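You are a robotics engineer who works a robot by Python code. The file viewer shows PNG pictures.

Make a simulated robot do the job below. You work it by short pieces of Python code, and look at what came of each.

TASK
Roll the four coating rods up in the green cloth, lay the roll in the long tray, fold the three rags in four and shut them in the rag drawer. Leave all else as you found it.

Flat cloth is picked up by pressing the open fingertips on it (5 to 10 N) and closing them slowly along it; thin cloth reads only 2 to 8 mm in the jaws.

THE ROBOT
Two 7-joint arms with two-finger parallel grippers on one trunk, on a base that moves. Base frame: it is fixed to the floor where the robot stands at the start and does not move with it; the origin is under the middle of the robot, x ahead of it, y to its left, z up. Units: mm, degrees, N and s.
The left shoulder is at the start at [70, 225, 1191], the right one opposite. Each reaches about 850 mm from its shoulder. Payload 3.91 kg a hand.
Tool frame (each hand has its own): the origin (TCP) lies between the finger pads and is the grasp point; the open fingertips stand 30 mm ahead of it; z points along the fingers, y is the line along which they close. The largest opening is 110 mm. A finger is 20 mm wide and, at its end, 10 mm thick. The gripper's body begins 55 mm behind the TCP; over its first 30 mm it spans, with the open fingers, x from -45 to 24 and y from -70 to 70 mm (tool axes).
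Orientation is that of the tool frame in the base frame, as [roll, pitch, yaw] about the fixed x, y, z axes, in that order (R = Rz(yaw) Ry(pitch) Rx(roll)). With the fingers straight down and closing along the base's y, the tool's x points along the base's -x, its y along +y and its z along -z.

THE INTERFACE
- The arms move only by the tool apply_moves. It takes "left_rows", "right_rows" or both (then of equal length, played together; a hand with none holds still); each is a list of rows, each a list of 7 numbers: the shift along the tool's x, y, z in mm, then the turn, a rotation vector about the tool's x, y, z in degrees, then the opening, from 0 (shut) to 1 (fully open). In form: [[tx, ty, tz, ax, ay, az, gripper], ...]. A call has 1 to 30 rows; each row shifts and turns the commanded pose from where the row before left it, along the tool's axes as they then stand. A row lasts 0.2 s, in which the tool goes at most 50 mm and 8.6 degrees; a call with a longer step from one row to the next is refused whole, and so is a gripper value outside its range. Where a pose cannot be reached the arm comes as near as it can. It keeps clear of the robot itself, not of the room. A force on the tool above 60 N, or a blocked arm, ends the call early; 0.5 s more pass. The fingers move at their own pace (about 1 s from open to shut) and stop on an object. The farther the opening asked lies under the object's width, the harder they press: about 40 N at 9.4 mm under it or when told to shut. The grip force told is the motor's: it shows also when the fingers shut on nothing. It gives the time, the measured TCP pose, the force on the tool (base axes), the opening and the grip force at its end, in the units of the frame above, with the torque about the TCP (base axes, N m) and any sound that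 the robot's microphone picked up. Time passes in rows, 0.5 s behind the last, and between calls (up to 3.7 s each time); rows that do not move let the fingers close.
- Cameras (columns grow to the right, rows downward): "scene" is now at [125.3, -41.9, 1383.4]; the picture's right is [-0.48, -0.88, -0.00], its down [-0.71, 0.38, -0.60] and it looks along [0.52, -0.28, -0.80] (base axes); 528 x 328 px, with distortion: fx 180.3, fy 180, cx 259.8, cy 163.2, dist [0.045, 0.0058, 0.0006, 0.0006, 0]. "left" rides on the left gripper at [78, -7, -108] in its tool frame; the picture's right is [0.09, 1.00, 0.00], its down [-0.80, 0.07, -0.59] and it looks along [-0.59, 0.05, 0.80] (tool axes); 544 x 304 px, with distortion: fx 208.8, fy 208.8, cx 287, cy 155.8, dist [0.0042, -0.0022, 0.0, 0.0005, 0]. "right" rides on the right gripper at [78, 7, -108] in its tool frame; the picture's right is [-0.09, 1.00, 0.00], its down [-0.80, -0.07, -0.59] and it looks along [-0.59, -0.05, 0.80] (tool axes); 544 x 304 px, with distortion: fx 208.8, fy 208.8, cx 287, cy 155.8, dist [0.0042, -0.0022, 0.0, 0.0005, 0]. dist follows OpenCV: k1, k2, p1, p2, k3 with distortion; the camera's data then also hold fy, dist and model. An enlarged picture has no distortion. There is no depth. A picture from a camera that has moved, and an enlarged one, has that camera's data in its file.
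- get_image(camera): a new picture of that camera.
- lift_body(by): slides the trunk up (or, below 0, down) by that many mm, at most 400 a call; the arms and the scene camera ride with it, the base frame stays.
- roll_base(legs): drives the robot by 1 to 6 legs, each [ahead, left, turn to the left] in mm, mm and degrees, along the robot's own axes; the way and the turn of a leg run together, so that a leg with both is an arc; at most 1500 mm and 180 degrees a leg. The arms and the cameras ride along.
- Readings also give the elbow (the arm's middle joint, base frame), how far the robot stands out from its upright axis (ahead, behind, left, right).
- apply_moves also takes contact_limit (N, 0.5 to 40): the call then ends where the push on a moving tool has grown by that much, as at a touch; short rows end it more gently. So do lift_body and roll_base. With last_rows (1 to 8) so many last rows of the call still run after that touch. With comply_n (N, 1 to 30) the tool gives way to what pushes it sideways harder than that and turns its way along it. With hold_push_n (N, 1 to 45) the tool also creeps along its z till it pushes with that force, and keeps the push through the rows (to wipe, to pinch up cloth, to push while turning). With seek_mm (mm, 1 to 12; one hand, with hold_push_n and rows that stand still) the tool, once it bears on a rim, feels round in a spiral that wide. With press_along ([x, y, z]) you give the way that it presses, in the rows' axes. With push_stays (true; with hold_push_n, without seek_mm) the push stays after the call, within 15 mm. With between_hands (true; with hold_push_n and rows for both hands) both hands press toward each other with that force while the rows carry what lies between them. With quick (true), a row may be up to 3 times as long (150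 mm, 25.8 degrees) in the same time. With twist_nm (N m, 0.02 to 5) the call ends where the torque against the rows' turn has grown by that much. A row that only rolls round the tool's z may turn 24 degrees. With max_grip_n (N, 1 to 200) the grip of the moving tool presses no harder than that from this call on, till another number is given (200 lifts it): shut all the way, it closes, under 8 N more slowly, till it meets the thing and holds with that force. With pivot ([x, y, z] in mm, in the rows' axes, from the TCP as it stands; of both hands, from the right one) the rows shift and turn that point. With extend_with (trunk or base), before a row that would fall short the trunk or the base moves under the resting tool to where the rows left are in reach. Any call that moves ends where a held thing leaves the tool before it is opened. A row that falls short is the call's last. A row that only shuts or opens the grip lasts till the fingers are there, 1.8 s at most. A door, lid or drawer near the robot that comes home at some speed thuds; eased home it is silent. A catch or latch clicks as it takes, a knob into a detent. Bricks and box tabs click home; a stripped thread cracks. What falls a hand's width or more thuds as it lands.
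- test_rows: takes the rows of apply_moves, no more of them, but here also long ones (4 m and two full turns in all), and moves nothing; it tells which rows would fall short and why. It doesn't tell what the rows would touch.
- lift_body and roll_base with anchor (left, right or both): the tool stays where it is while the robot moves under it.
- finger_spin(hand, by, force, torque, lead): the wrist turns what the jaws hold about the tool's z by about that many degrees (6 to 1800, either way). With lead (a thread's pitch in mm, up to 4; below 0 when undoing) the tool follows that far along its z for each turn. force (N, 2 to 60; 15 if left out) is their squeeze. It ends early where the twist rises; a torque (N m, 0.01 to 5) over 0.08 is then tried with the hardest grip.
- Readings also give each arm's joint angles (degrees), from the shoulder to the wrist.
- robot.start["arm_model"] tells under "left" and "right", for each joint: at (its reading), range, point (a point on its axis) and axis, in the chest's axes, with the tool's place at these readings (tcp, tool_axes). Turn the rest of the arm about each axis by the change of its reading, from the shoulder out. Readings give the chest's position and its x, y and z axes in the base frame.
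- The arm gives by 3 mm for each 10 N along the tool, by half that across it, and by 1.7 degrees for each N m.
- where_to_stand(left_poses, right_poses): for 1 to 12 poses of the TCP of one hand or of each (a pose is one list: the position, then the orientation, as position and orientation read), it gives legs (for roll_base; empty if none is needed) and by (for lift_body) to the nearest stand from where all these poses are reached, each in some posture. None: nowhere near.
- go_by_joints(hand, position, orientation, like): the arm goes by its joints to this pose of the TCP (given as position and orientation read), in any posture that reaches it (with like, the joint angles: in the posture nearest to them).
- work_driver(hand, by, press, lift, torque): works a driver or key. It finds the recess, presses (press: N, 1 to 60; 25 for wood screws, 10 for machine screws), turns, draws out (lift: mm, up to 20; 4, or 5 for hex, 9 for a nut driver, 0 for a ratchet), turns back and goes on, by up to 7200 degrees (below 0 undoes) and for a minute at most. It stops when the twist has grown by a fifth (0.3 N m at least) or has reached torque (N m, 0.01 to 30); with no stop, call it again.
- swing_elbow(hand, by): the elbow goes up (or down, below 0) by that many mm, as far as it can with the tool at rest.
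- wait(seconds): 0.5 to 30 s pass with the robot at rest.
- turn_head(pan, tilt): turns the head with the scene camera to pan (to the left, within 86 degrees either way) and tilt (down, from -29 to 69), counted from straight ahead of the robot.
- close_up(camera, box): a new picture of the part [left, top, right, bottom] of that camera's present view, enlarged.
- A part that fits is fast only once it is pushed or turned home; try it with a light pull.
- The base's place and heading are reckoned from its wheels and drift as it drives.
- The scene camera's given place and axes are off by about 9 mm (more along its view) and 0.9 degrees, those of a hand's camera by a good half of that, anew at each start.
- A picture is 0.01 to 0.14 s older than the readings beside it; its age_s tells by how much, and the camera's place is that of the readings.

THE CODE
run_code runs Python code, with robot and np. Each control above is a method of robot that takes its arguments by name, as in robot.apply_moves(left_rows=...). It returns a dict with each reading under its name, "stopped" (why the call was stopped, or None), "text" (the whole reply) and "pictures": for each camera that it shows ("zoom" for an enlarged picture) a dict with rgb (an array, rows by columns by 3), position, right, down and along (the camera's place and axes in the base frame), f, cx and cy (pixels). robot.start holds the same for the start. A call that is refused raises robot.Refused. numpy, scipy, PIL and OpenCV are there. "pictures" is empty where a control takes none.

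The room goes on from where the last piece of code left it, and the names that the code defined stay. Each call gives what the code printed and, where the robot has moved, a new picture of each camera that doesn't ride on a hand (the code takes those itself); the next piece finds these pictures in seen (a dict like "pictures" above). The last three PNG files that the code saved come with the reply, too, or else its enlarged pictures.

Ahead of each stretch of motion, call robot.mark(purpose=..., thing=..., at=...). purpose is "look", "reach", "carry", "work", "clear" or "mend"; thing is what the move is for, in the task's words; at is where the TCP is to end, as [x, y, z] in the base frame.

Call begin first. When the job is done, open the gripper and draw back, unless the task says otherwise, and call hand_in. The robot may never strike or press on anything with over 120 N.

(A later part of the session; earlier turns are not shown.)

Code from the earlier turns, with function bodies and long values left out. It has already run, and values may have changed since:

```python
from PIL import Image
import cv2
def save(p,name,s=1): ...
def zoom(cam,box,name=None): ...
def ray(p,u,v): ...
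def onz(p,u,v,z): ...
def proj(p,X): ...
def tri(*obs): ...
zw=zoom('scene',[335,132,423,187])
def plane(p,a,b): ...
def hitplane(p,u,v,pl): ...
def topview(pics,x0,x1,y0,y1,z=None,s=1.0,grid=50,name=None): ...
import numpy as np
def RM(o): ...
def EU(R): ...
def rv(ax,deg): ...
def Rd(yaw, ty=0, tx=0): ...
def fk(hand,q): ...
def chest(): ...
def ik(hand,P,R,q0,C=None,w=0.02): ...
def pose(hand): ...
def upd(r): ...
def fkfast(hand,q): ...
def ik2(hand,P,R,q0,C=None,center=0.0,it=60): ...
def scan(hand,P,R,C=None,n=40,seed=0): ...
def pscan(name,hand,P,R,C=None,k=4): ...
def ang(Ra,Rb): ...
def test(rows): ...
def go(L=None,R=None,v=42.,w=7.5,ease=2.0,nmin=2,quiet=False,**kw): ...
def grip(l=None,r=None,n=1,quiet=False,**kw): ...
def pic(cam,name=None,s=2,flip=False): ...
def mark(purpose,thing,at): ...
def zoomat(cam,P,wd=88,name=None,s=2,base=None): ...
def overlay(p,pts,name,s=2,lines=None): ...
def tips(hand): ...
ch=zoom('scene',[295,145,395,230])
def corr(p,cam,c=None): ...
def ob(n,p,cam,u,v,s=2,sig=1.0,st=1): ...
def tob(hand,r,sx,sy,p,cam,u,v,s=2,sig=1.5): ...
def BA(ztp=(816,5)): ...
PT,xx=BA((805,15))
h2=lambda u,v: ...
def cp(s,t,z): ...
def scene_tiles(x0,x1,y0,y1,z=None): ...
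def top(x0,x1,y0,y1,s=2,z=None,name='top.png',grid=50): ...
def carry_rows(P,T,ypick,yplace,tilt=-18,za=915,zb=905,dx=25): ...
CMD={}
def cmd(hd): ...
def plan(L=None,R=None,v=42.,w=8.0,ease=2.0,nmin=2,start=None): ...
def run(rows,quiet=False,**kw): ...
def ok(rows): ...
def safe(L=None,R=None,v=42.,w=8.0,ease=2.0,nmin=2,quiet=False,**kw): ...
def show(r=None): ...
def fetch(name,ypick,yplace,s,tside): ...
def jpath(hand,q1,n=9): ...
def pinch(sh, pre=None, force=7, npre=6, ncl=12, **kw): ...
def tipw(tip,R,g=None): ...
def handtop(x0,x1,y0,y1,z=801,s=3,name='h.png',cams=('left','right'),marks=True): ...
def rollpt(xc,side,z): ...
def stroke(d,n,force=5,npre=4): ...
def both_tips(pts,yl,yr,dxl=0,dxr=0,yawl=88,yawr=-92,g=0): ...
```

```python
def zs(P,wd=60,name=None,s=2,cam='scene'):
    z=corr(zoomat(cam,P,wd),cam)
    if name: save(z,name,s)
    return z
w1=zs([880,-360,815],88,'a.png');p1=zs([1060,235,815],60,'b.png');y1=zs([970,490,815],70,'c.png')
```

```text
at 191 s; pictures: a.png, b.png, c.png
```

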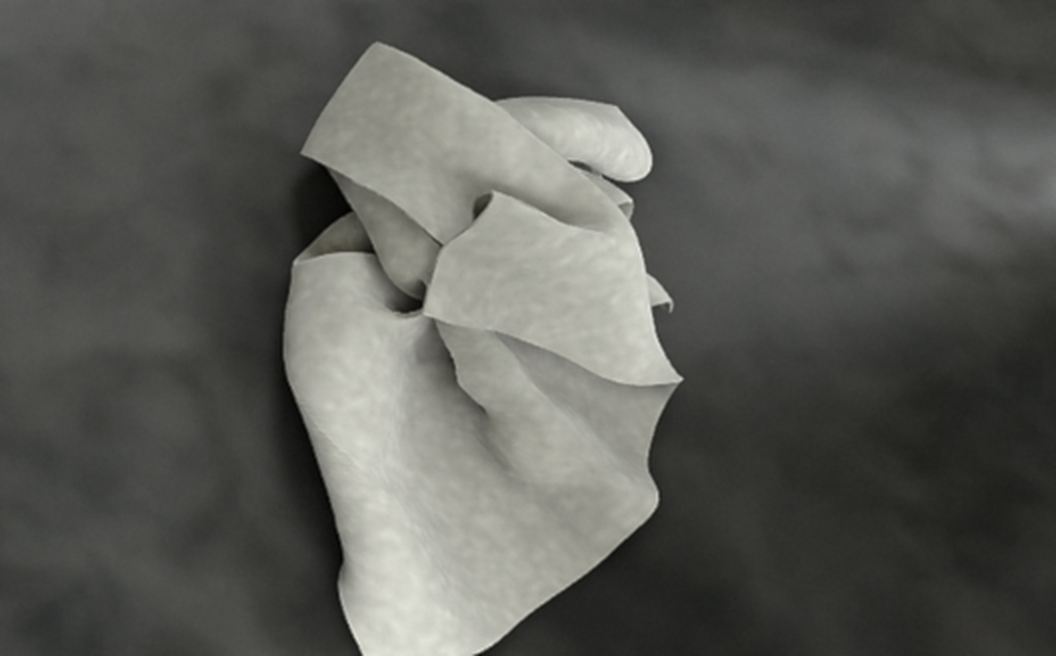

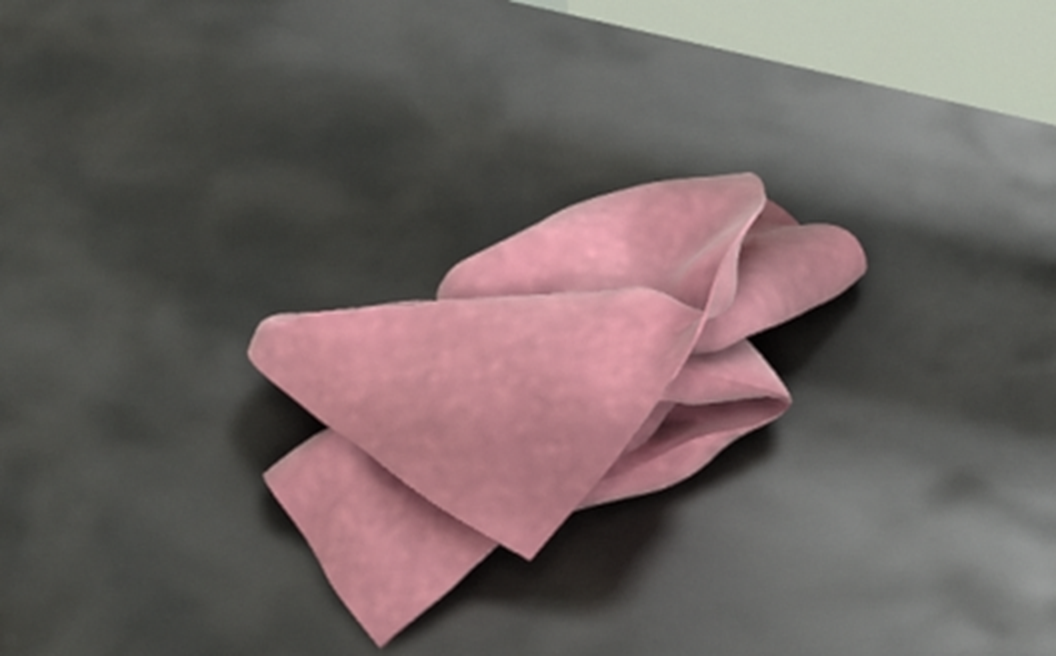

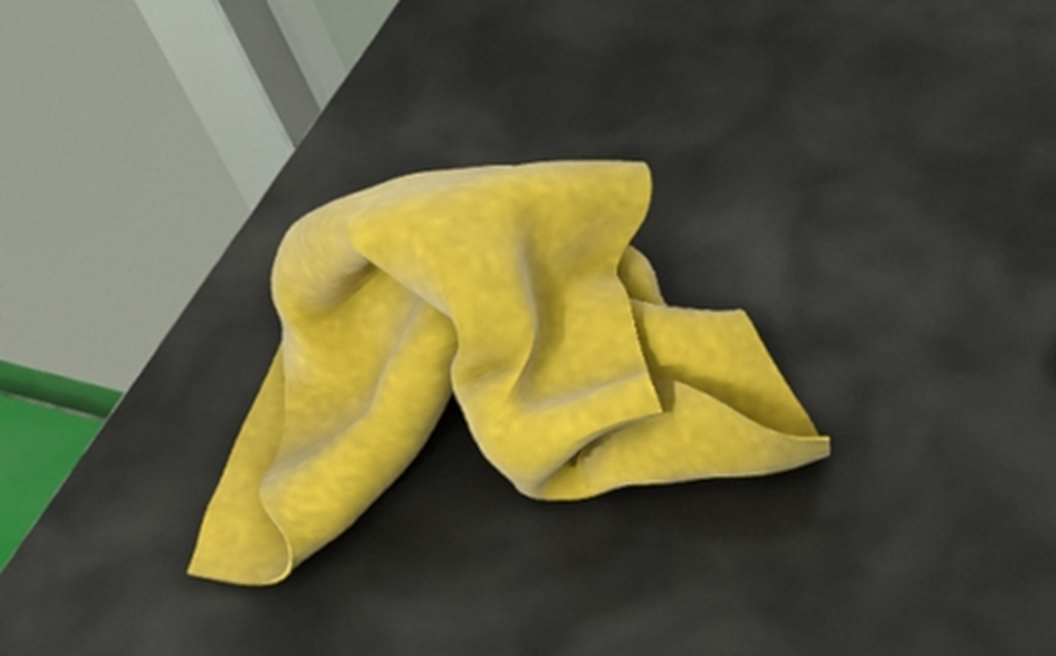

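```python
w1=zs([870,-340,815],100,'a.png');w2=zs([850,-350,815],200,'b.png',cam='right')
```

```text
at 191 s; pictures: a.png, b.png
```

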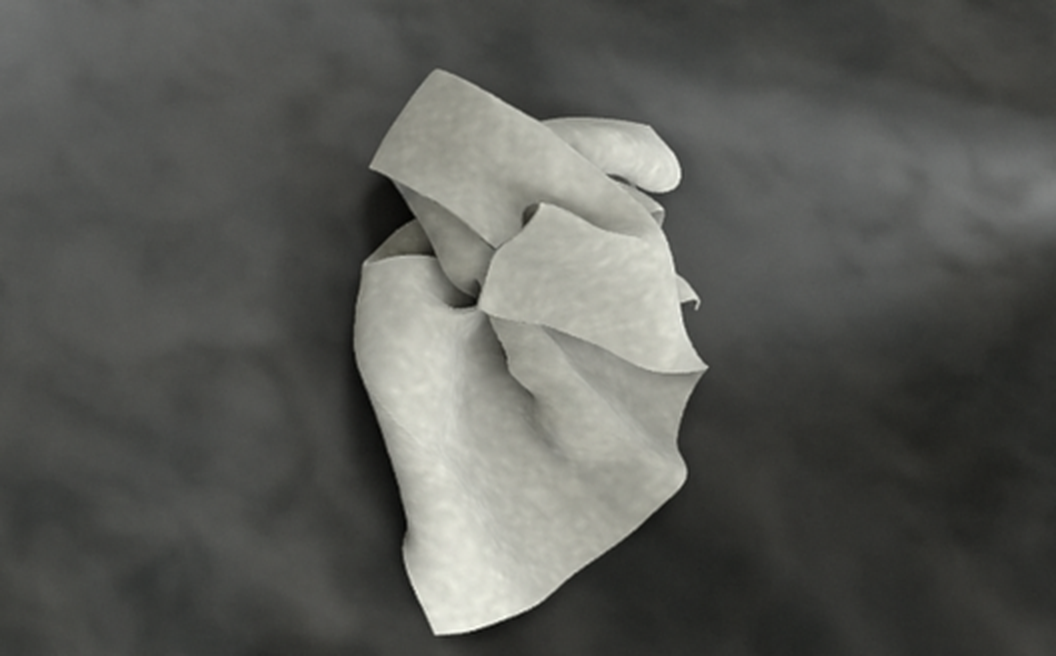

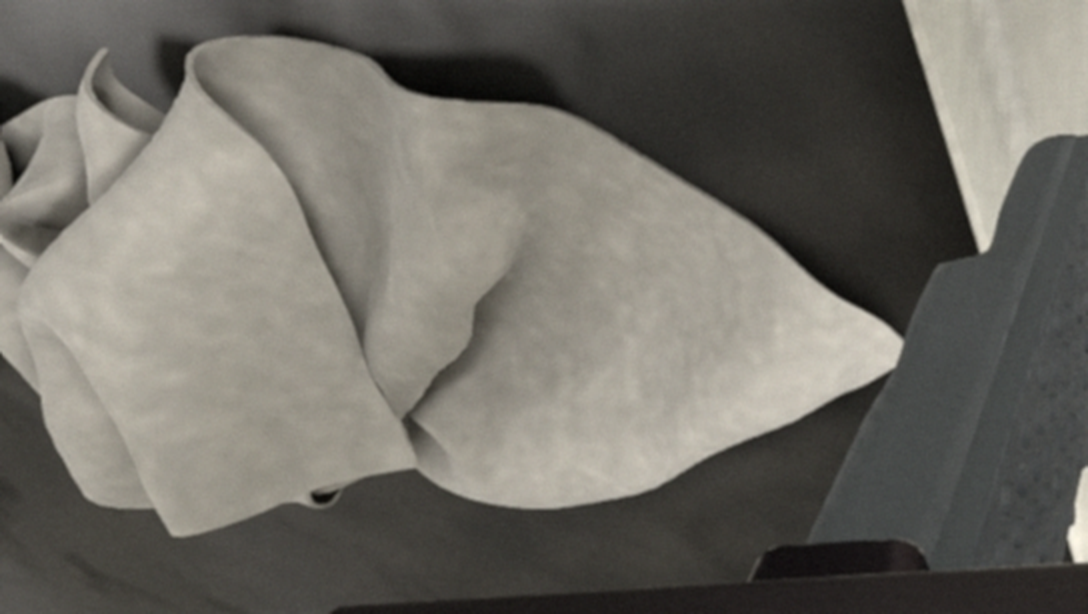

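```python
def T2(*a): return tri(*[(p,*h2(u,v)) for p,u,v in a])
print('W2',T2((w1,478,308),(w2,414,467)),'fold',T2((w1,540,203),(w2,172,536)),'W3',T2((w1,707,368),(w2,190,55)),'bump',T2((w1,686,475),(w2,550,104)),'ridge',T2((w1,535,398),(w2,476,305)))
from scipy import ndimage as ndi
def heightmap(pics,x0,x1,y0,y1,zs_=np.arange(798,872,1.5),s=1.0,win=13,name='hm.png'):
    best=None;sc=[]
    for z in zs_:
        ims=[]
        for p in pics:
            g=topview([p],x0,x1,y0,y1,z,s,0).astype(np.float32).mean(2)
            g=np.log(ndi.gaussian_filter(g,1.0)+8);g=g-ndi.gaussian_filter(g,4)
            g=g/np.sqrt(ndi.uniform_filter(g*g,7)+1e-6);ims.append(g)
        c=0;n=0
        for i in range(len(ims)):
            for j in range(i):
                c=c+ndi.uniform_filter(ims[i]*ims[j],win)/np.sqrt(ndi.uniform_filter(ims[i]**2,win)*ndi.uniform_filter(ims[j]**2,win)+1e-9);n+=1
        sc.append(c/n)
    sc=ndi.gaussian_filter(np.array(sc),(0.7,2,2));H=zs_[sc.argmax(0)];Cf=sc.max(0)
    col=cv2.applyColorMap(np.clip((H-800)/64*255,0,255).astype(np.uint8),cv2.COLORMAP_TURBO)[...,::-1].copy();col[Cf<.25]//=4
    Hh,W=H.shape;xs=x1-(np.arange(Hh)+.5)/s;ys=y1-(np.arange(W)+.5)/s
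    X=np.stack(list(np.meshgrid(xs,ys,indexing='ij'))+[H],-1).reshape(-1,3);uv=proj(pics[0],X).reshape(Hh,W,2).astype(np.float32)
    tex=cv2.remap(np.ascontiguousarray(pics[0]['rgb']),uv[...,0],uv[...,1],cv2.INTER_LINEAR)
    k=3;a=cv2.resize(tex,None,fx=k,fy=k);b=cv2.resize(col,None,fx=k,fy=k,interpolation=cv2.INTER_NEAREST)
    for x in np.arange(np.ceil(x0/20)*20+0,x1,20):
        for y in np.arange(np.ceil(y0/20)*20,y1,20):
            i=int((x1-x)*s);j=int((y1-y)*s)
            if i<Hh and j<W and Cf[i,j]>.3: cv2.putText(b,str(int(H[i,j]-800)),(j*k-8,i*k+4),0,.4,(255,255,255),1,cv2.LINE_AA)
        cv2.putText(a,str(int(x)),(2,int((x1-x)*s*k)+4),0,.4,(255,80,80),1,cv2.LINE_AA)
    for y in np.arange(np.ceil(y0/20)*20,y1,20): cv2.putText(a,str(int(y)),(int((y1-y)*s*k)-14,12),0,.4,(255,80,80),1,cv2.LINE_AA)
    Image.fromarray(np.hstack([a,b])).save(name);return H,Cf
def drift0(p):
    q=dict(p);dr=xx[18:21];R=rv([0,0,1],dr[2]).T
    q['position']=R@(np.array(p['position'])-[dr[0],dr[1],0])
    for k in('right','down','along'): q[k]=R@np.array(p[k])
    return q
_=heightmap([w1,w2,corr(ch,'scene'),drift0(corr(zw,'scene'))],735,1025,-450,-260)
```

```text
W2 (array([ 879.1, -319.5,  840.9]), [0.4, 0.4]) fold (array([ 913.5, -328.2,  873.2]), [0.5, 0.5]) W3 (array([ 890.9, -423.4,  814.2]), [0.1, 0.1]) bump (array([ 828.3, -405.5,  810.8]), [13.6, 13.6]) ridge (array([ 857.9, -353.4,  816.6]), [0.3, 0.3])
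at 191 s; pictures: hm.png
```

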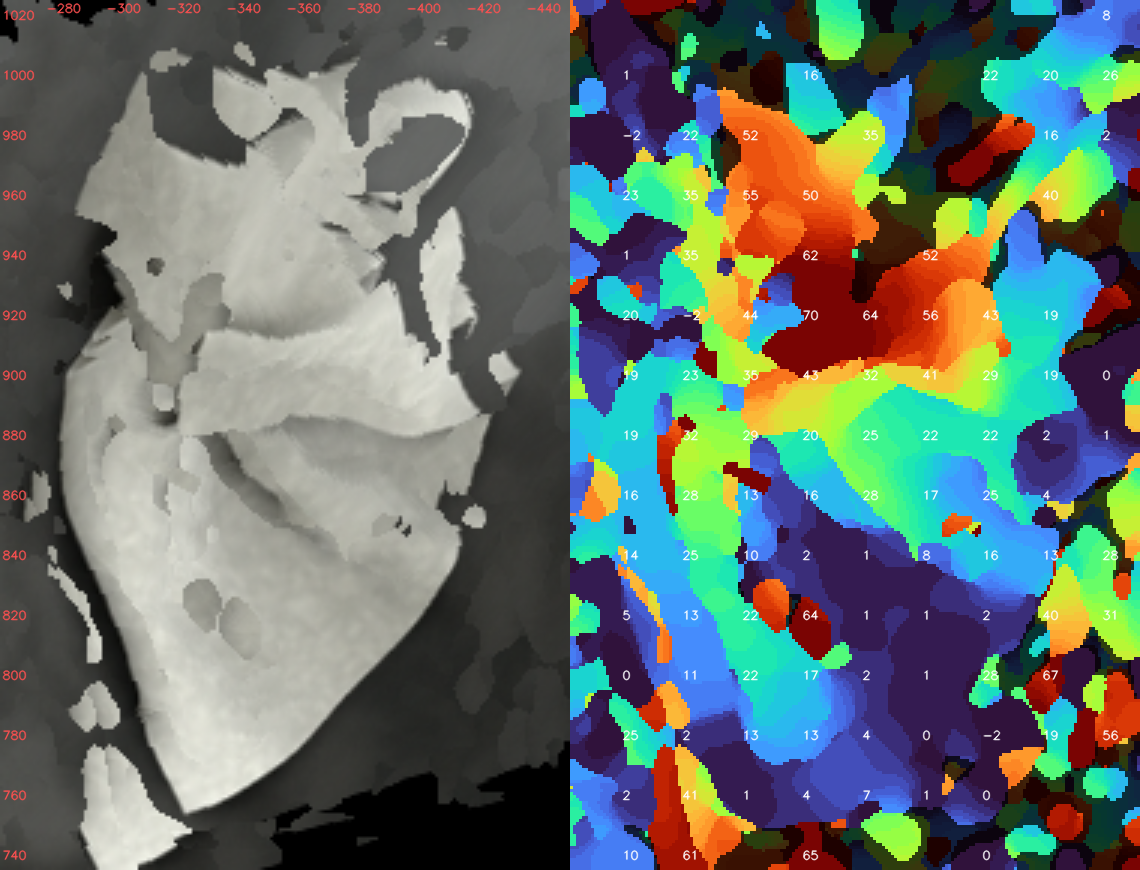

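```python
W1=onz(w1,*h2(435,634),801.5);print(W1)
bis=np.array([np.cos(np.radians(-16)),np.sin(np.radians(-16)),0])
Gw=W1+bis*26;Gw[2]=848
print(ok(plan(R=[([700,-380,915],Rd(-100,-4),32),(Gw+[0,0,15],Rd(-106),32),(Gw-[0,0,17],Rd(-106),32)])))
for Cz in(1366,1440):
    C=[343,0,Cz];print('==',Cz)
    for nm,hd,tip,R in [('hold fwd','right',[790,-90,1200],Rd(-92,-65)),('hold mix','right',[780,-70,1200],Rd(-92,-40,35)),('hold in','right',[760,-70,1200],Rd(-92,0,60)),('catch','left',[760,-10,930],Rd(88,0,-55)),('catch2','left',[780,-10,930],Rd(88,-20,-55)),('two','left',[780,130,1110],Rd(88,-30,-15))]:
        pscan(nm,hd,tipw(tip,R)[0],R,C,4)
```

```text
[ 753.9 -321.7  801.5]
True
== 1366
hold fwd 26
     [-7, -12, -52, 144, 84, -38, -157] [385, -145, 1077] 0
     [-8, -12, -52, 144, 84, -38, -157] [385, -145, 1077] 0
     [13, 15, -25, 144, -83, -101, 23] [496, -292, 1087] 0
     [113, 25, -147, 144, 79, -100, -26] [672, -337, 1460] 0
hold mix 21
     [12, 14, -37, 144, 72, -102, -97] [490, -282, 1083] 0
     [43, 48, -30, 143, -84, -35, 80] [565, -439, 1227] 0
     [43, 48, -30, 143, -84, -35, 80] [565, -439, 1227] 0
     [56, 58, -45, 144, -72, -32, 83] [561, -469, 1285] 0
hold in 22
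     [32, 46, -13, 116, -84, 18, 52] [539, -434, 1197] 0
     [36, 55, -23, 117, -73, 23, 55] [530, -463, 1233] 11
     [53, 68, -48, 120, -54, 30, 60] [520, -494, 1301] 24
     [-34, 130, 13, 122, 13, 38, 86] [537, -449, 1519] 17
catch 24
     [10, 11, -10, 85, -84, -23, 3] [479, 282, 1078] 0
     [10, 13, -12, 85, -83, -21, 4] [481, 290, 1080] 1
     [29, 39, -55, 92, -51, 6, 22] [539, 404, 1159] 33
     [69, 43, -114, 96, -12, 18, 48] [624, 419, 1276] 33
catch2 26
     [-8, 2, -1, 98, -65, -32, -14] [390, 237, 1066] 19
     [-4, 18, -16, 101, -53, -21, -3] [408, 315, 1078] 31
     [4, 33, -35, 102, -39, -13, 9] [446, 382, 1111] 42
     [59, 48, -109, 104, 2, -4, 41] [591, 437, 1248] 38
two 27
     [-6, 0, -16, 139, 19, -101, -91] [399, 223, 1065] 5
     [-9, -23, 0, 139, -26, -101, -73] [388, 110, 1090] 0
     [58, 55, -55, 135, -84, -32, 69] [572, 465, 1278] 0
     [-35, 147, 26, 139, -26, -17, 87] [571, 384, 1566] 0
== 1440
hold fwd 26
     [-7, 13, -55, 137, 76, -40, -122] [384, -274, 1146] 7
     [1, 18, -62, 136, 84, -43, -120] [425, -300, 1151] 0
     [-40, -23, -37, 139, 35, -29, -138] [248, -94, 1222] 0
     [104, 29, -147, 139, 44, -92, 6] [673, -359, 1491] 0
hold mix 23
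     [4, 20, -5, 139, -84, -54, 39] [449, -322, 1160] 0
     [4, 22, -6, 139, -82, -53, 40] [451, -334, 1165] 2
     [24, 57, -34, 141, -54, -43, 54] [497, -467, 1289] 3
     [-40, 147, 19, 142, 2, -35, 86] [589, -380, 1624] 0
hold in 22
     [21, 41, -12, 111, -84, 12, 40] [512, -417, 1236] 0
     [22, 44, -15, 112, -81, 13, 41] [511, -428, 1247] 3
     [42, 65, -49, 116, -52, 26, 50] [515, -488, 1347] 28
     [-55, 122, 27, 118, 1, 34, 72] [559, -470, 1523] 11
catch 31
     [9, -1, 4, 67, -84, -36, -20] [476, 226, 1146] 0
     [11, 13, -17, 71, -73, -17, -10] [486, 290, 1156] 11
     [45, 38, -88, 81, -27, 18, 28] [586, 397, 1265] 57
     [76, -21, 147, 70, 76, -21, 111] [682, 131, 1356] 0
catch2 28
     [-7, 0, 0, 84, -59, -27, -29] [394, 226, 1140] 23
     [-5, -20, 23, 82, -69, -45, -46] [404, 131, 1155] 3
     [4, 28, -37, 88, -35, -6, -2] [446, 359, 1172] 49
     [51, 40, -111, 90, 8, 2, 38] [594, 408, 1284] 36
two 25
     [-18, -12, -6, 134, -2, -86, -87] [338, 162, 1155] 10
     [-14, -23, 8, 132, -47, -87, -59] [361, 112, 1166] 0
     [17, 41, -25, 129, -84, -52, 42] [497, 417, 1223] 0
     [-52, 147, 26, 133, -21, -28, 79] [624, 384, 1582] 0
at 191 s; pictures: scene
```

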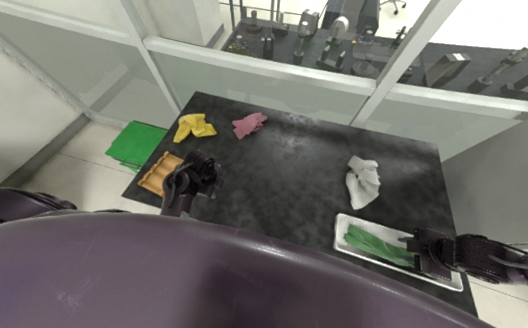

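```python
mark('reach','white rag',Gw-[0,0,17])
safe(R=[([700,-380,915],Rd(-100,-4),32),(Gw+[0,0,18],Rd(-106),32),(Gw-[0,0,9],Rd(-106),32)],v=[35,30,12])
handtop(720,860,-420,-260,z=803,s=4,cams=('right',));_=pic('right','r.png',2,True);_=zoomat('scene',[650,-434,820],170,'s.png')
```

```text
l [659.6, 229.6, 904.1] [-179.9, 0.1, 88.0] F [-1.2, 1.5, 2.2] w 39.3 g 0.0 q [-24, -9, 12, 120, -32, -95, -75]
r [779.4, -328.9, 839.6] [179.8, 0.1, -105.9] F [0.8, 0.0, 0.4] w 32.5 g 0.1 q [24, 45, -39, 77, -72, -37, 21]
t 193.1 base [342.8, -2.7, -0.1] chest z 1365.9 []
at 193 s; pictures: scene, h.png, r.png, s.png
```

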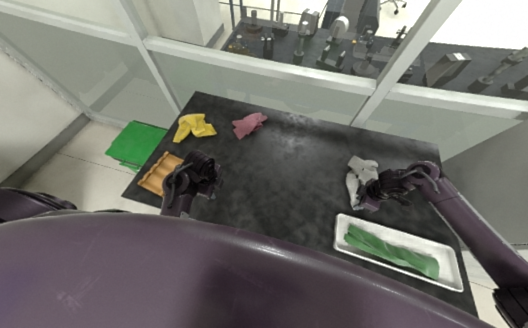

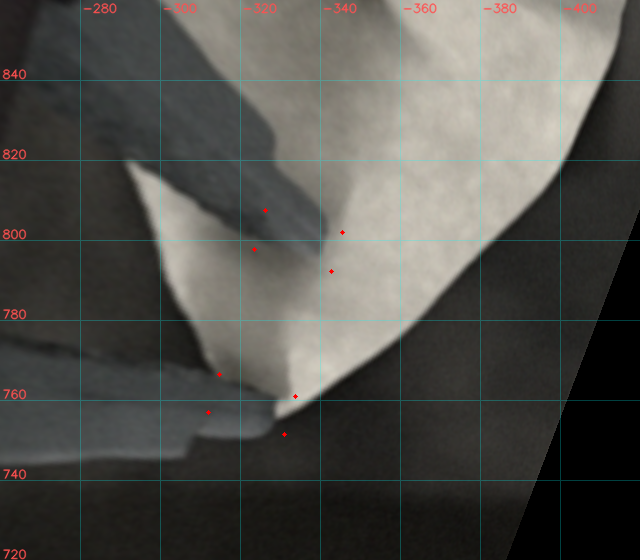

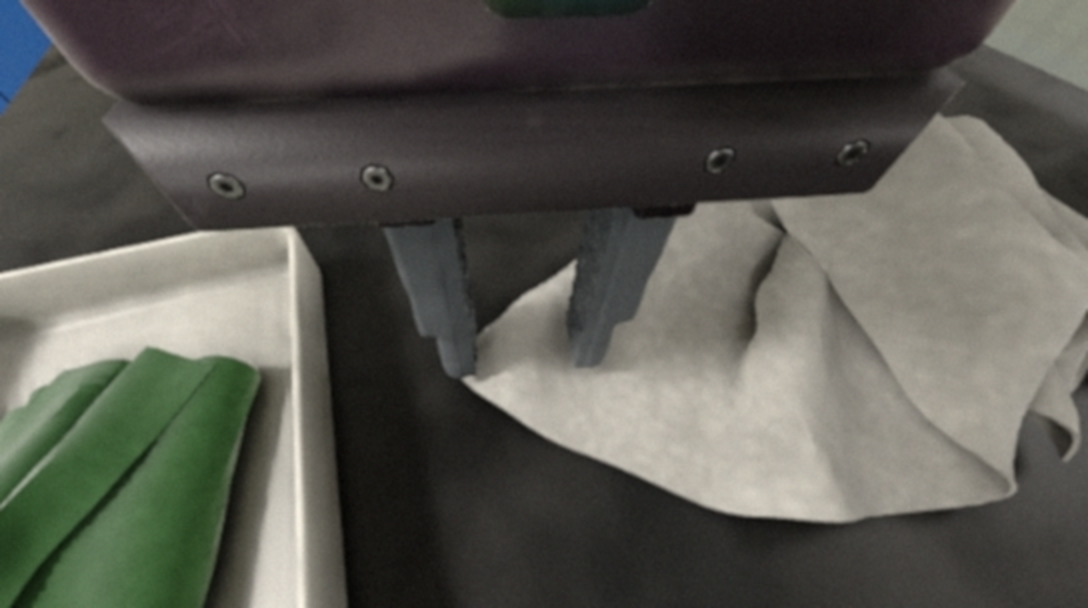

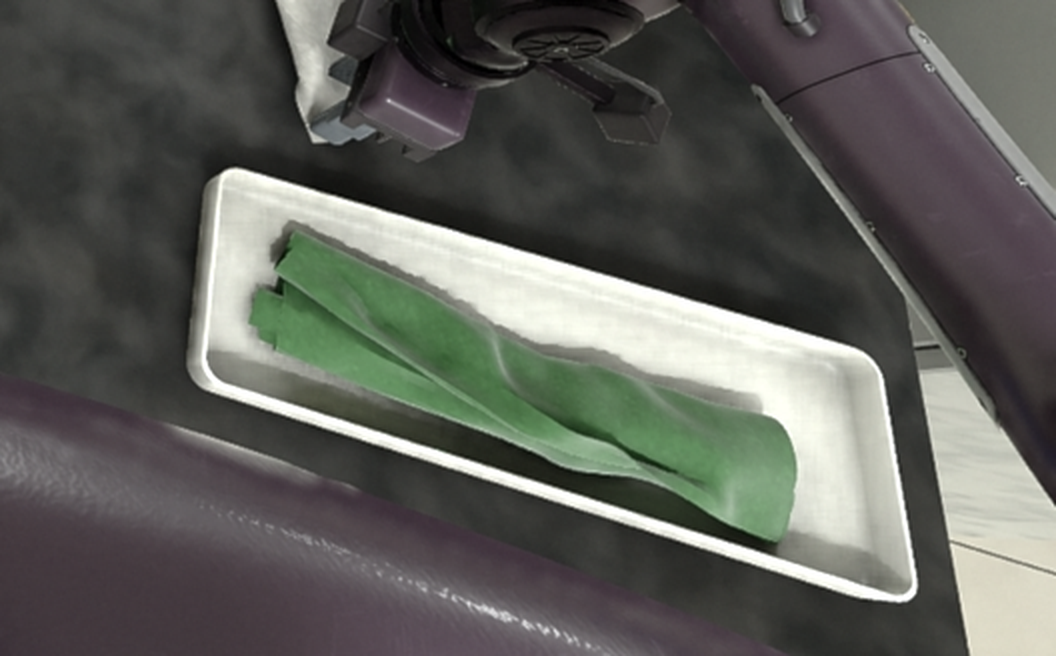

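```python
mark('work','white rag',Gw-[0,0,17])
pinch({'right':[0,0,0]},{'right':bis*2+[0,0,-6]},npre=4,ncl=8)
b=zoomat('right',pose('right')[0]+[0,0,-25],260,'r.png',2)
```

```text
l [659.4, 230.0, 904.1] [-179.9, 0.1, 88.0] F [-0.4, 1.6, 2.2] w 39.3 g 0.2 q [-24, -9, 12, 120, -32, -95, -75]
r [781.9, -328.6, 831.4] [-179.9, 0.2, -105.8] F [-0.6, -0.8, 6.9] w 2.5 g 39.6 q [24, 45, -40, 75, -70, -37, 19]
t 207.5 base [342.8, -2.7, -0.1] chest z 1365.9 []
at 208 s; pictures: scene, r.png
```

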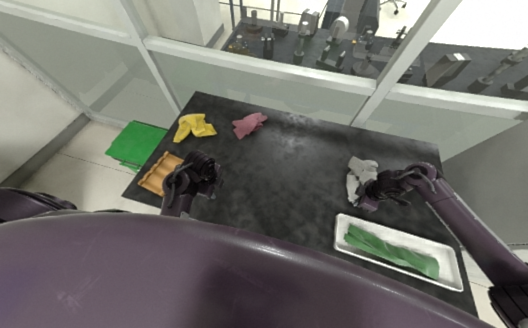

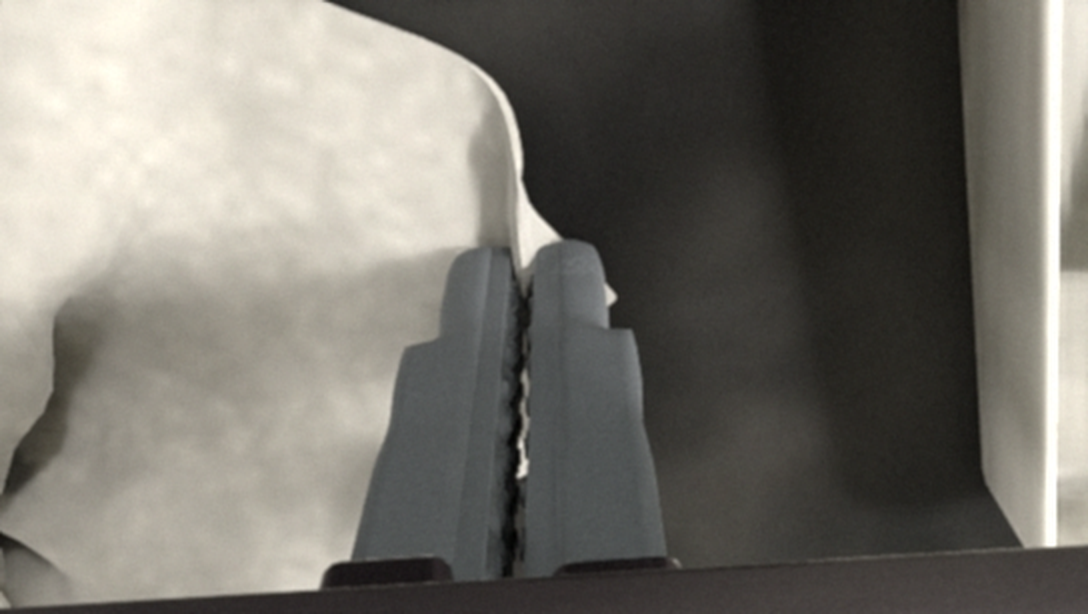

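```python
mark('work','white rag',[800,-90,1215])
upd(robot.lift_body(by=60));CMD.clear()
Rw=[tipw([800,-290,1010],Rd(-100,-10,15),0),tipw([815,-170,1160],Rd(-94,-22,35),0),tipw([820,-80,1205],Rd(-92,-25,45),0)]
Lw=[tipw([700,225,925],Rd(88,-3,-18),40),tipw([770,210,925],Rd(88,-8,-40),40),tipw([805,190,925],Rd(88,-10,-55),40)]
safe(Lw,Rw,v=36)
upd(robot.turn_head(pan=0,tilt=58))
s1=zs([820,-70,1010],200,'s.png');l1=corr(pic('left','l.png',2,True),'left');_=pic('right','r.png',2,True)
```

```text
NOT OK left hand would fall short: row 8, 9, 10, 11, 12, 13, 14, 15 (row 8: the arm would meet the robot's body; short by 12.0 mm and 4.0 degrees; another posture of the arm reaches the last pose; with extend_with the robot looks for a place from which the rows are in reach)
Traceback (most recent call last):
  File "code66", line 6, in <module>
    safe(Lw,Rw,v=36)
    ~~~~^^^^^^^^^^^^
AssertionError
at 209 s; pictures: scene
```

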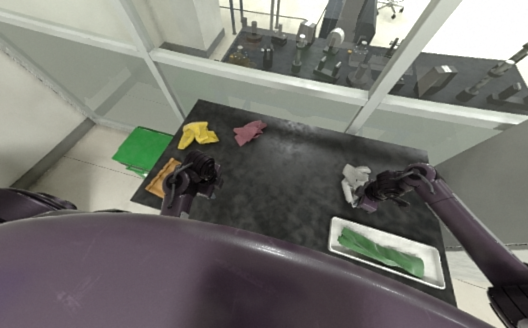

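```python
show()
C1={'a':[tipw([700,200,925],Rd(88,-15,-10),40),tipw([770,170,925],Rd(88,-20,-35),40),tipw([805,170,925],Rd(88,-20,-55),40)],
'b':[tipw([680,150,925],Rd(88,-10,-10),40),tipw([760,130,925],Rd(88,-15,-35),40),tipw([805,150,925],Rd(88,-15,-55),40)],
'c':[tipw([700,225,925],Rd(88,-25,-10),40),tipw([770,210,925],Rd(88,-30,-35),40),tipw([805,190,925],Rd(88,-20,-55),40)]}
for k,L_ in C1.items(): print(k,ok(plan(L_,Rw,v=36)))
```

```text
l [660.0, 229.8, 964.2] [-179.9, 0.1, 88.0] F [0.3, 0.4, 1.7] w 39.3 g 0.0 q [-24, -8, 12, 120, -31, -95, -75]
r [781.0, -328.8, 888.0] [179.8, 0.2, -105.8] F [0.7, 0.1, -1.5] w 2.5 g 40.2 q [24, 44, -40, 74, -70, -37, 19]
t 208.8 base [342.7, -2.7, -0.1] chest z 1425.8 []
NOT OK left hand would fall short: row 4, 5, 6, 8, 9, 10, 11, 12, 13, 14, 15 (row 4: the arm would meet the robot's body; short by 9.0 mm and 4.0 degrees; another posture of the arm reaches the last pose; with extend_with the robot looks for a place from which the rows are in reach)
a False
NOT OK left hand would fall short: row 6 (row 6: the arm would meet the robot's body; short by 7.0 mm and 3.0 degrees; another posture of the arm reaches the last pose; with extend_with the robot looks for a place from which the rows are in reach)
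b False
NOT OK left hand would fall short: row 3, 4, 5, 6, 7, 8, 9, 10, 11 (row 3: the arm would meet the robot's body; short by 3.0 mm and 3.0 degrees; another posture of the arm reaches the last pose; with extend_with the robot looks for a place from which the rows are in reach)
c False
at 209 s; pictures: scene
```

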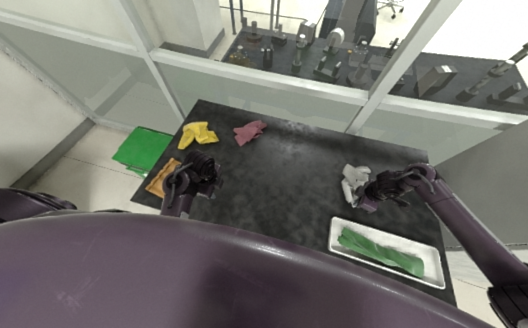

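```python
safe(R=Rw,v=36,quiet=True)
Pl,Rl,_=tipw([805,190,925],Rd(88,-10,-55))
o=scan('left',Pl,Rl);best=max(o,key=lambda a:a[2]-0.15*abs(a[1][2]-1200));print(best);jpath('left',best[0],5)
def joints(hand,P,R,like):
    r=upd(robot.go_by_joints(hand=hand,position=[float(x) for x in P],orientation=[float(x) for x in EU(R)],like=[float(x) for x in like]));CMD.pop(hand,None);return r
mark('reach','white rag',Pl)
joints('left',Pl,Rl,best[0])
upd(robot.turn_head(pan=0,tilt=58));show()
s1=zs([820,-70,1010],200,'s.png');l1=corr(pic('left','l.png',2,True),'left');_=pic('right','r.png',2,True)
```

```text
(array([ 43.6,  58.3, -85.9,  77.7, -23.4,  35.3,  21.7]), array([ 535.4,  468.2, 1300. ]), np.float64(60.57747445455844))
0.0 [658. 231. 965.] [ 0. -0. -1.] [ 309.  184. 1147.]
0.25 [ 820.   89. 1011.] [ 0.5 -0.3 -0.8] [ 395.  262. 1128.]
0.5 [ 845.   -5. 1016.] [ 0.5 -0.6 -0.6] [ 476.  339. 1155.]
0.75 [824.  41. 964.] [ 0.3 -0.8 -0.6] [ 528.  409. 1219.]
1.0 [800. 214. 942.] [ 0.2 -0.8 -0.6] [ 535.  468. 1300.]
l [800.0, 214.9, 942.0] [167.4, 54.8, 86.9] F [-1.7, -0.4, -0.3] w 39.3 g 0.1 q [42, 59, -83, 78, -25, 35, 20]
r [807.5, -96.3, 1224.2] [-156.6, 45.6, -92.5] F [0.6, 0.0, 0.4] w 2.5 g 39.9 q [30, 52, -25, 126, -66, -14, 55]
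t 217.4 base [342.7, -2.7, -0.1] chest z 1426.6 []
at 218 s; pictures: scene, s.png, l.png, r.png
```

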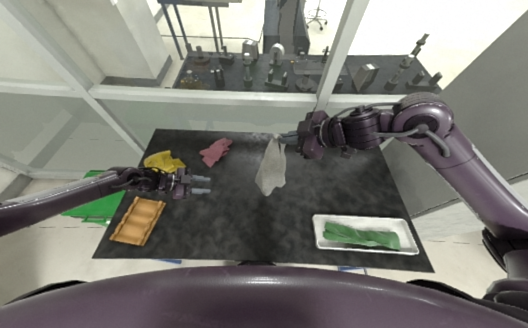

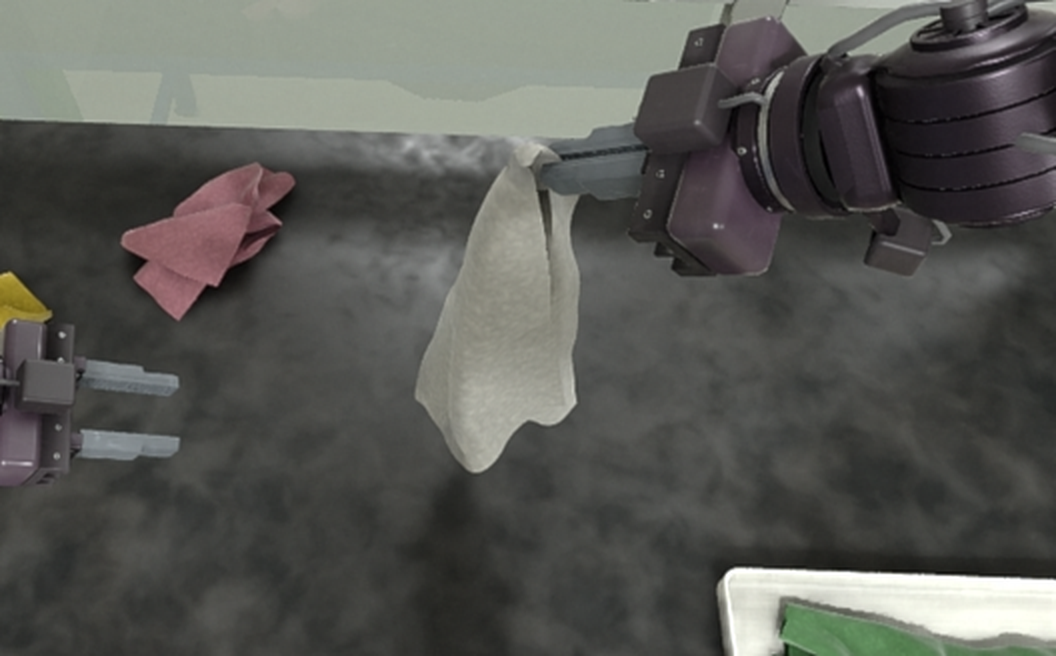

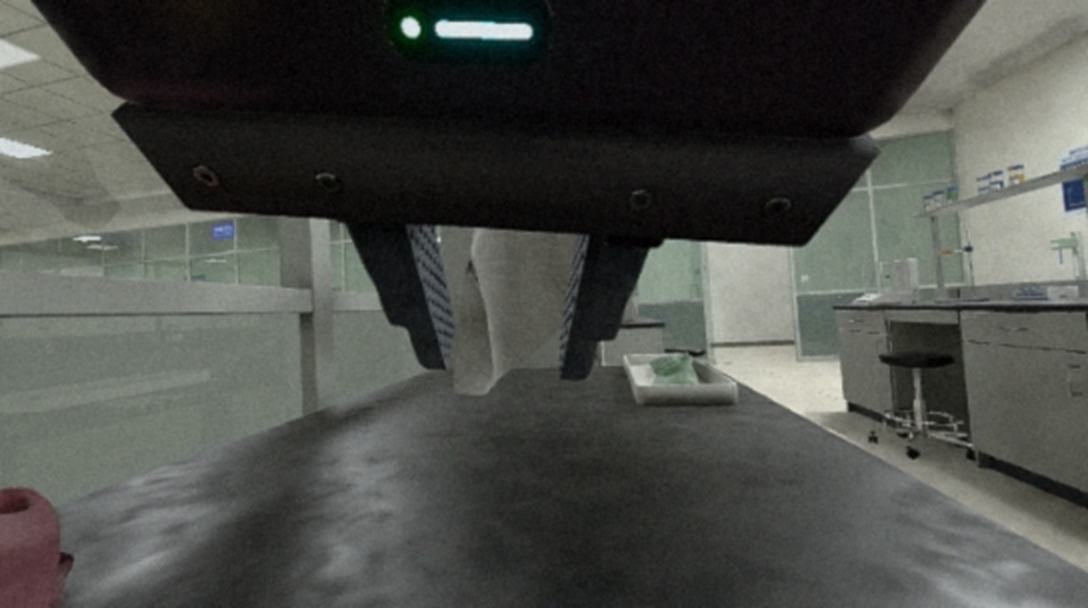

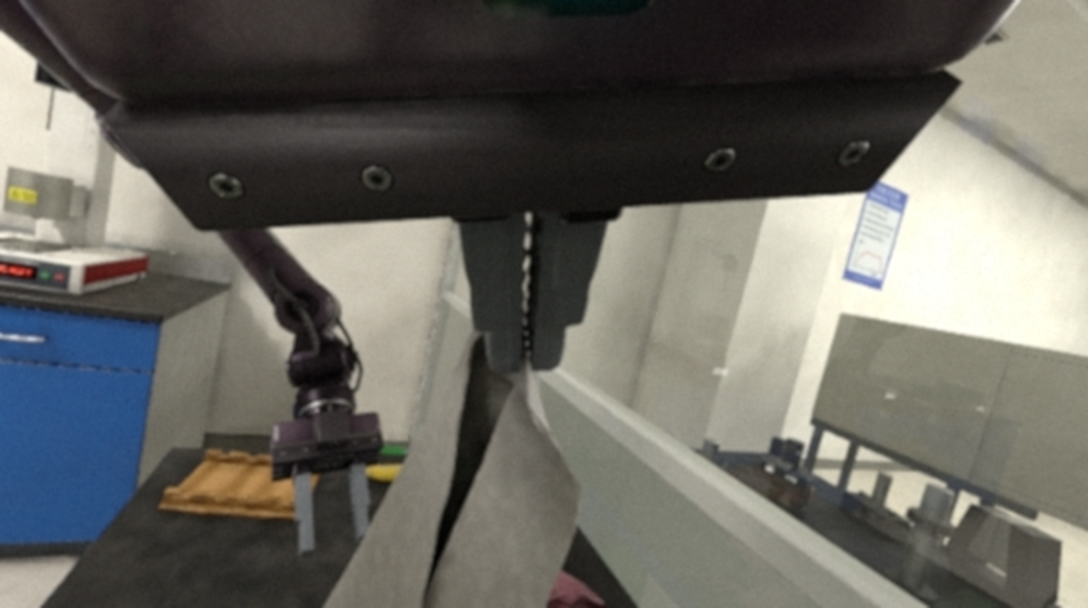

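```python
s1=zs([820,-60,1030],110,'s.png');l1=corr(zoom('left',[215,95,365,200]),'left');Image.fromarray(l1['rgb']).rotate(180).resize((l1['rgb'].shape[1]*2,l1['rgb'].shape[0]*2),Image.LANCZOS).save('l.png')
overlay(s1,[[820,-70,z] for z in range(1200,780,-50)],'s.png')
```

```text
at 218 s; pictures: l.png, s.png
```

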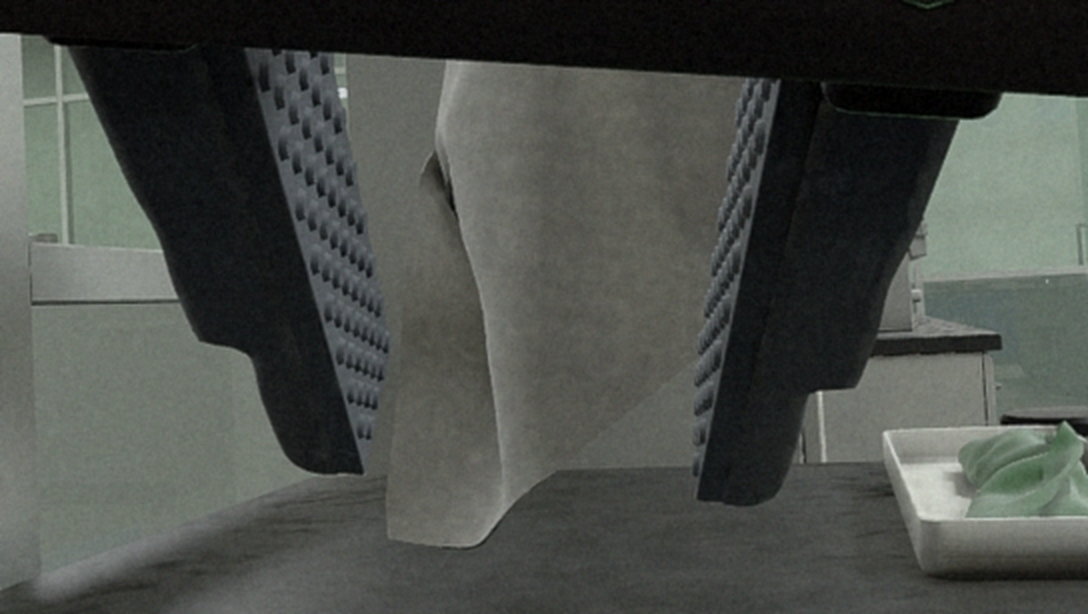

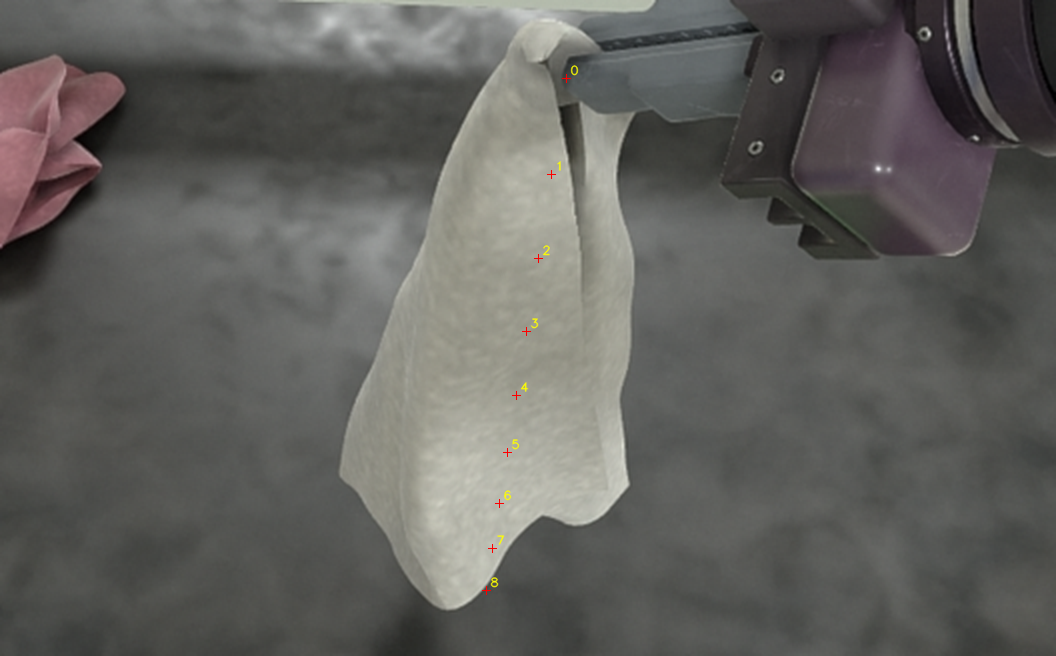

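```python
PR,RR=pose('right');tipR=PR+RR[:,2]*30
def turnpath(a,tip,n=3): return [tipw(tipR+(np.array(tip)-tipR)*(i+1)/n,rv([0,0,1],a*(i+1)/n)@RR,0) for i in range(n)]
for a,tip in [(-90,[850,-160,1205]),(-100,[860,-180,1200]),(-120,[860,-200,1195]),(-135,[850,-220,1195])]:
    print(a,tip,ok(plan(R=turnpath(a,tip),v=25,w=6)))
    pscan('end','right',*turnpath(a,tip)[-1][:2],None,4)
```

```text
NOT OK right hand would fall short: row 13, 14, 15, 16, 17 (row 13: joint 5, 7 at its end (1 is at the shoulder); short by 2.0 mm and 6.0 degrees; another posture of the arm reaches the last pose; with extend_with the robot looks for a place from which the rows are in reach)
-90 [850, -160, 1205] False
end 12
     [25, 23, -37, 124, -33, -115, 75] [547, -329, 1180] 0
     [25, 23, -37, 124, -33, -115, 75] [547, -330, 1180] 0
     [35, 33, -51, 125, -7, -113, 64] [571, -374, 1220] 2
     [57, 40, -80, 124, 33, -115, 47] [618, -402, 1298] 0
NOT OK right hand would fall short: row 13, 14, 15, 16, 17, 18 (row 13: joint 5, 7 at its end (1 is at the shoulder); short by 3.0 mm and 5.0 degrees; another posture of the arm reaches the last pose; with extend_with the robot looks for a place from which the rows are in reach)
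-100 [860, -180, 1200] False
end 0
NOT OK right hand would fall short: row 13, 14, 15, 16, 17, 18, 19, 20, 21, 22 (row 13: joint 5, 7 at its end (1 is at the shoulder); short by 2.0 mm and 6.0 degrees; another posture of the arm reaches the last pose; with extend_with the robot looks for a place from which the rows are in reach)
-120 [860, -200, 1195] False
end 2
     [124, -5, -138, 99, -84, 7, -140] [669, -186, 1580] 0
     [124, -5, -138, 99, -84, 7, -140] [668, -185, 1580] 0
NOT OK right hand would fall short: row 12, 13, 14, 15, 16, 17, 18, 19, 20, 21, 22, 23, 24 (row 12: joint 5, 7 at its end (1 is at the shoulder); short by 1.0 mm and 3.0 degrees; another posture of the arm reaches the last pose; with extend_with the robot looks for a place from which the rows are in reach)
-135 [850, -220, 1195] False
end 4
     [123, -9, -144, 92, -84, 20, -136] [668, -166, 1575] 0
     [123, -9, -144, 92, -84, 20, -136] [668, -166, 1575] 0
     [123, -9, -144, 92, -84, 20, -136] [668, -166, 1575] 0
     [125, -12, -147, 93, -80, 23, -135] [660, -153, 1582] 0
at 218 s; pictures: scene
```

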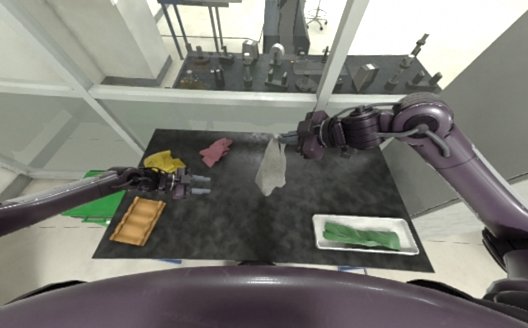

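```python
for R_,tip in [(Rd(-92,-58),[900,-100,1200]),(Rd(-92,-65),[920,-120,1200]),(rv([0,0,1],10)@Rd(-92,-62),[900,-80,1200]),(rv([0,0,1],-10)@Rd(-92,-65),[930,-160,1200])]:
    print(tip,ok(plan(R=[tipw(tip,R_,0)],v=25,w=6)))
    pscan('end','right',tipw(tip,R_)[0],R_,None,5)
```

```text
[900, -100, 1200] True
end 26
     [9, 1, -38, 121, 69, -61, -127] [477, -216, 1134] 15
     [-1, -23, -26, 122, 59, -50, -145] [425, -100, 1154] 0
     [29, 38, -56, 125, 25, -77, -49] [543, -395, 1217] 19
     [32, 41, -51, 125, -9, -78, -18] [549, -409, 1234] 19
     [104, 33, -113, 121, -65, -56, 85] [667, -375, 1483] 19
[920, -120, 1200] True
end 26
     [-1, -5, -26, 122, 42, -51, -116] [426, -191, 1129] 18
     [-6, -22, -19, 122, 36, -46, -130] [402, -109, 1150] 1
     [12, 23, -42, 122, 46, -60, -87] [487, -329, 1156] 22
     [37, 46, -66, 123, 28, -69, -41] [551, -428, 1255] 21
     [89, 48, -106, 122, -32, -68, 43] [627, -435, 1417] 22
[900, -80, 1200] True
end 27
     [-1, 1, -28, 125, 31, -59, -106] [423, -221, 1127] 19
     [-7, -18, -22, 125, 31, -55, -127] [395, -125, 1144] 5
     [14, 31, -41, 126, 15, -65, -60] [491, -368, 1175] 18
     [44, 50, -64, 126, -12, -65, -7] [563, -442, 1285] 18
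     [-64, 147, 48, 125, -32, -55, 64] [651, -377, 1529] 0
[930, -160, 1200] True
end 28
     [2, -11, -23, 119, 53, -45, -124] [439, -161, 1134] 12
     [-1, -20, -18, 119, 47, -41, -131] [425, -114, 1148] 3
     [19, 22, -47, 117, 66, -61, -96] [515, -326, 1164] 18
     [47, 47, -78, 120, 41, -76, -41] [575, -432, 1283] 24
     [80, 46, -92, 118, -56, -74, 61] [630, -428, 1387] 26
at 218 s; pictures: scene
```

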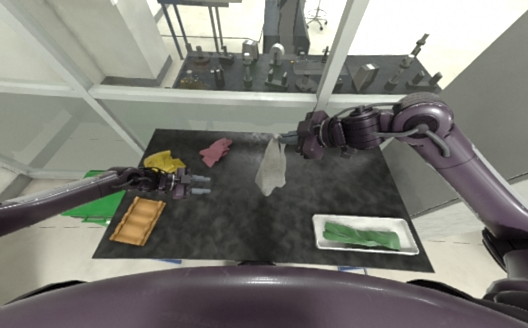

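```python
mark('work','white rag',[895,-125,1215])
safe(R=[tipw([920,-130,1200],rv([0,0,1],-6)@Rd(-92,-63),0)],v=25,w=6)
s1=zs([900,-110,1030],120,'s.png');l1=corr(pic('left','l.png',2,True),'left');_=pic('right','r.png',2,True)
```

```text
l [799.9, 215.2, 941.9] [167.4, 54.8, 86.9] F [-1.7, -0.3, -0.4] w 39.3 g 0.0 q [42, 59, -83, 78, -25, 35, 20]
r [893.5, -125.9, 1213.6] [-117.0, 1.6, -97.0] F [1.0, -1.0, -0.8] w 2.5 g 39.7 q [60, 47, -73, 122, -38, -78, 30]
t 220.6 base [342.7, -2.7, -0.1] chest z 1426.6 []
at 222 s; pictures: scene, s.png, l.png, r.png
```

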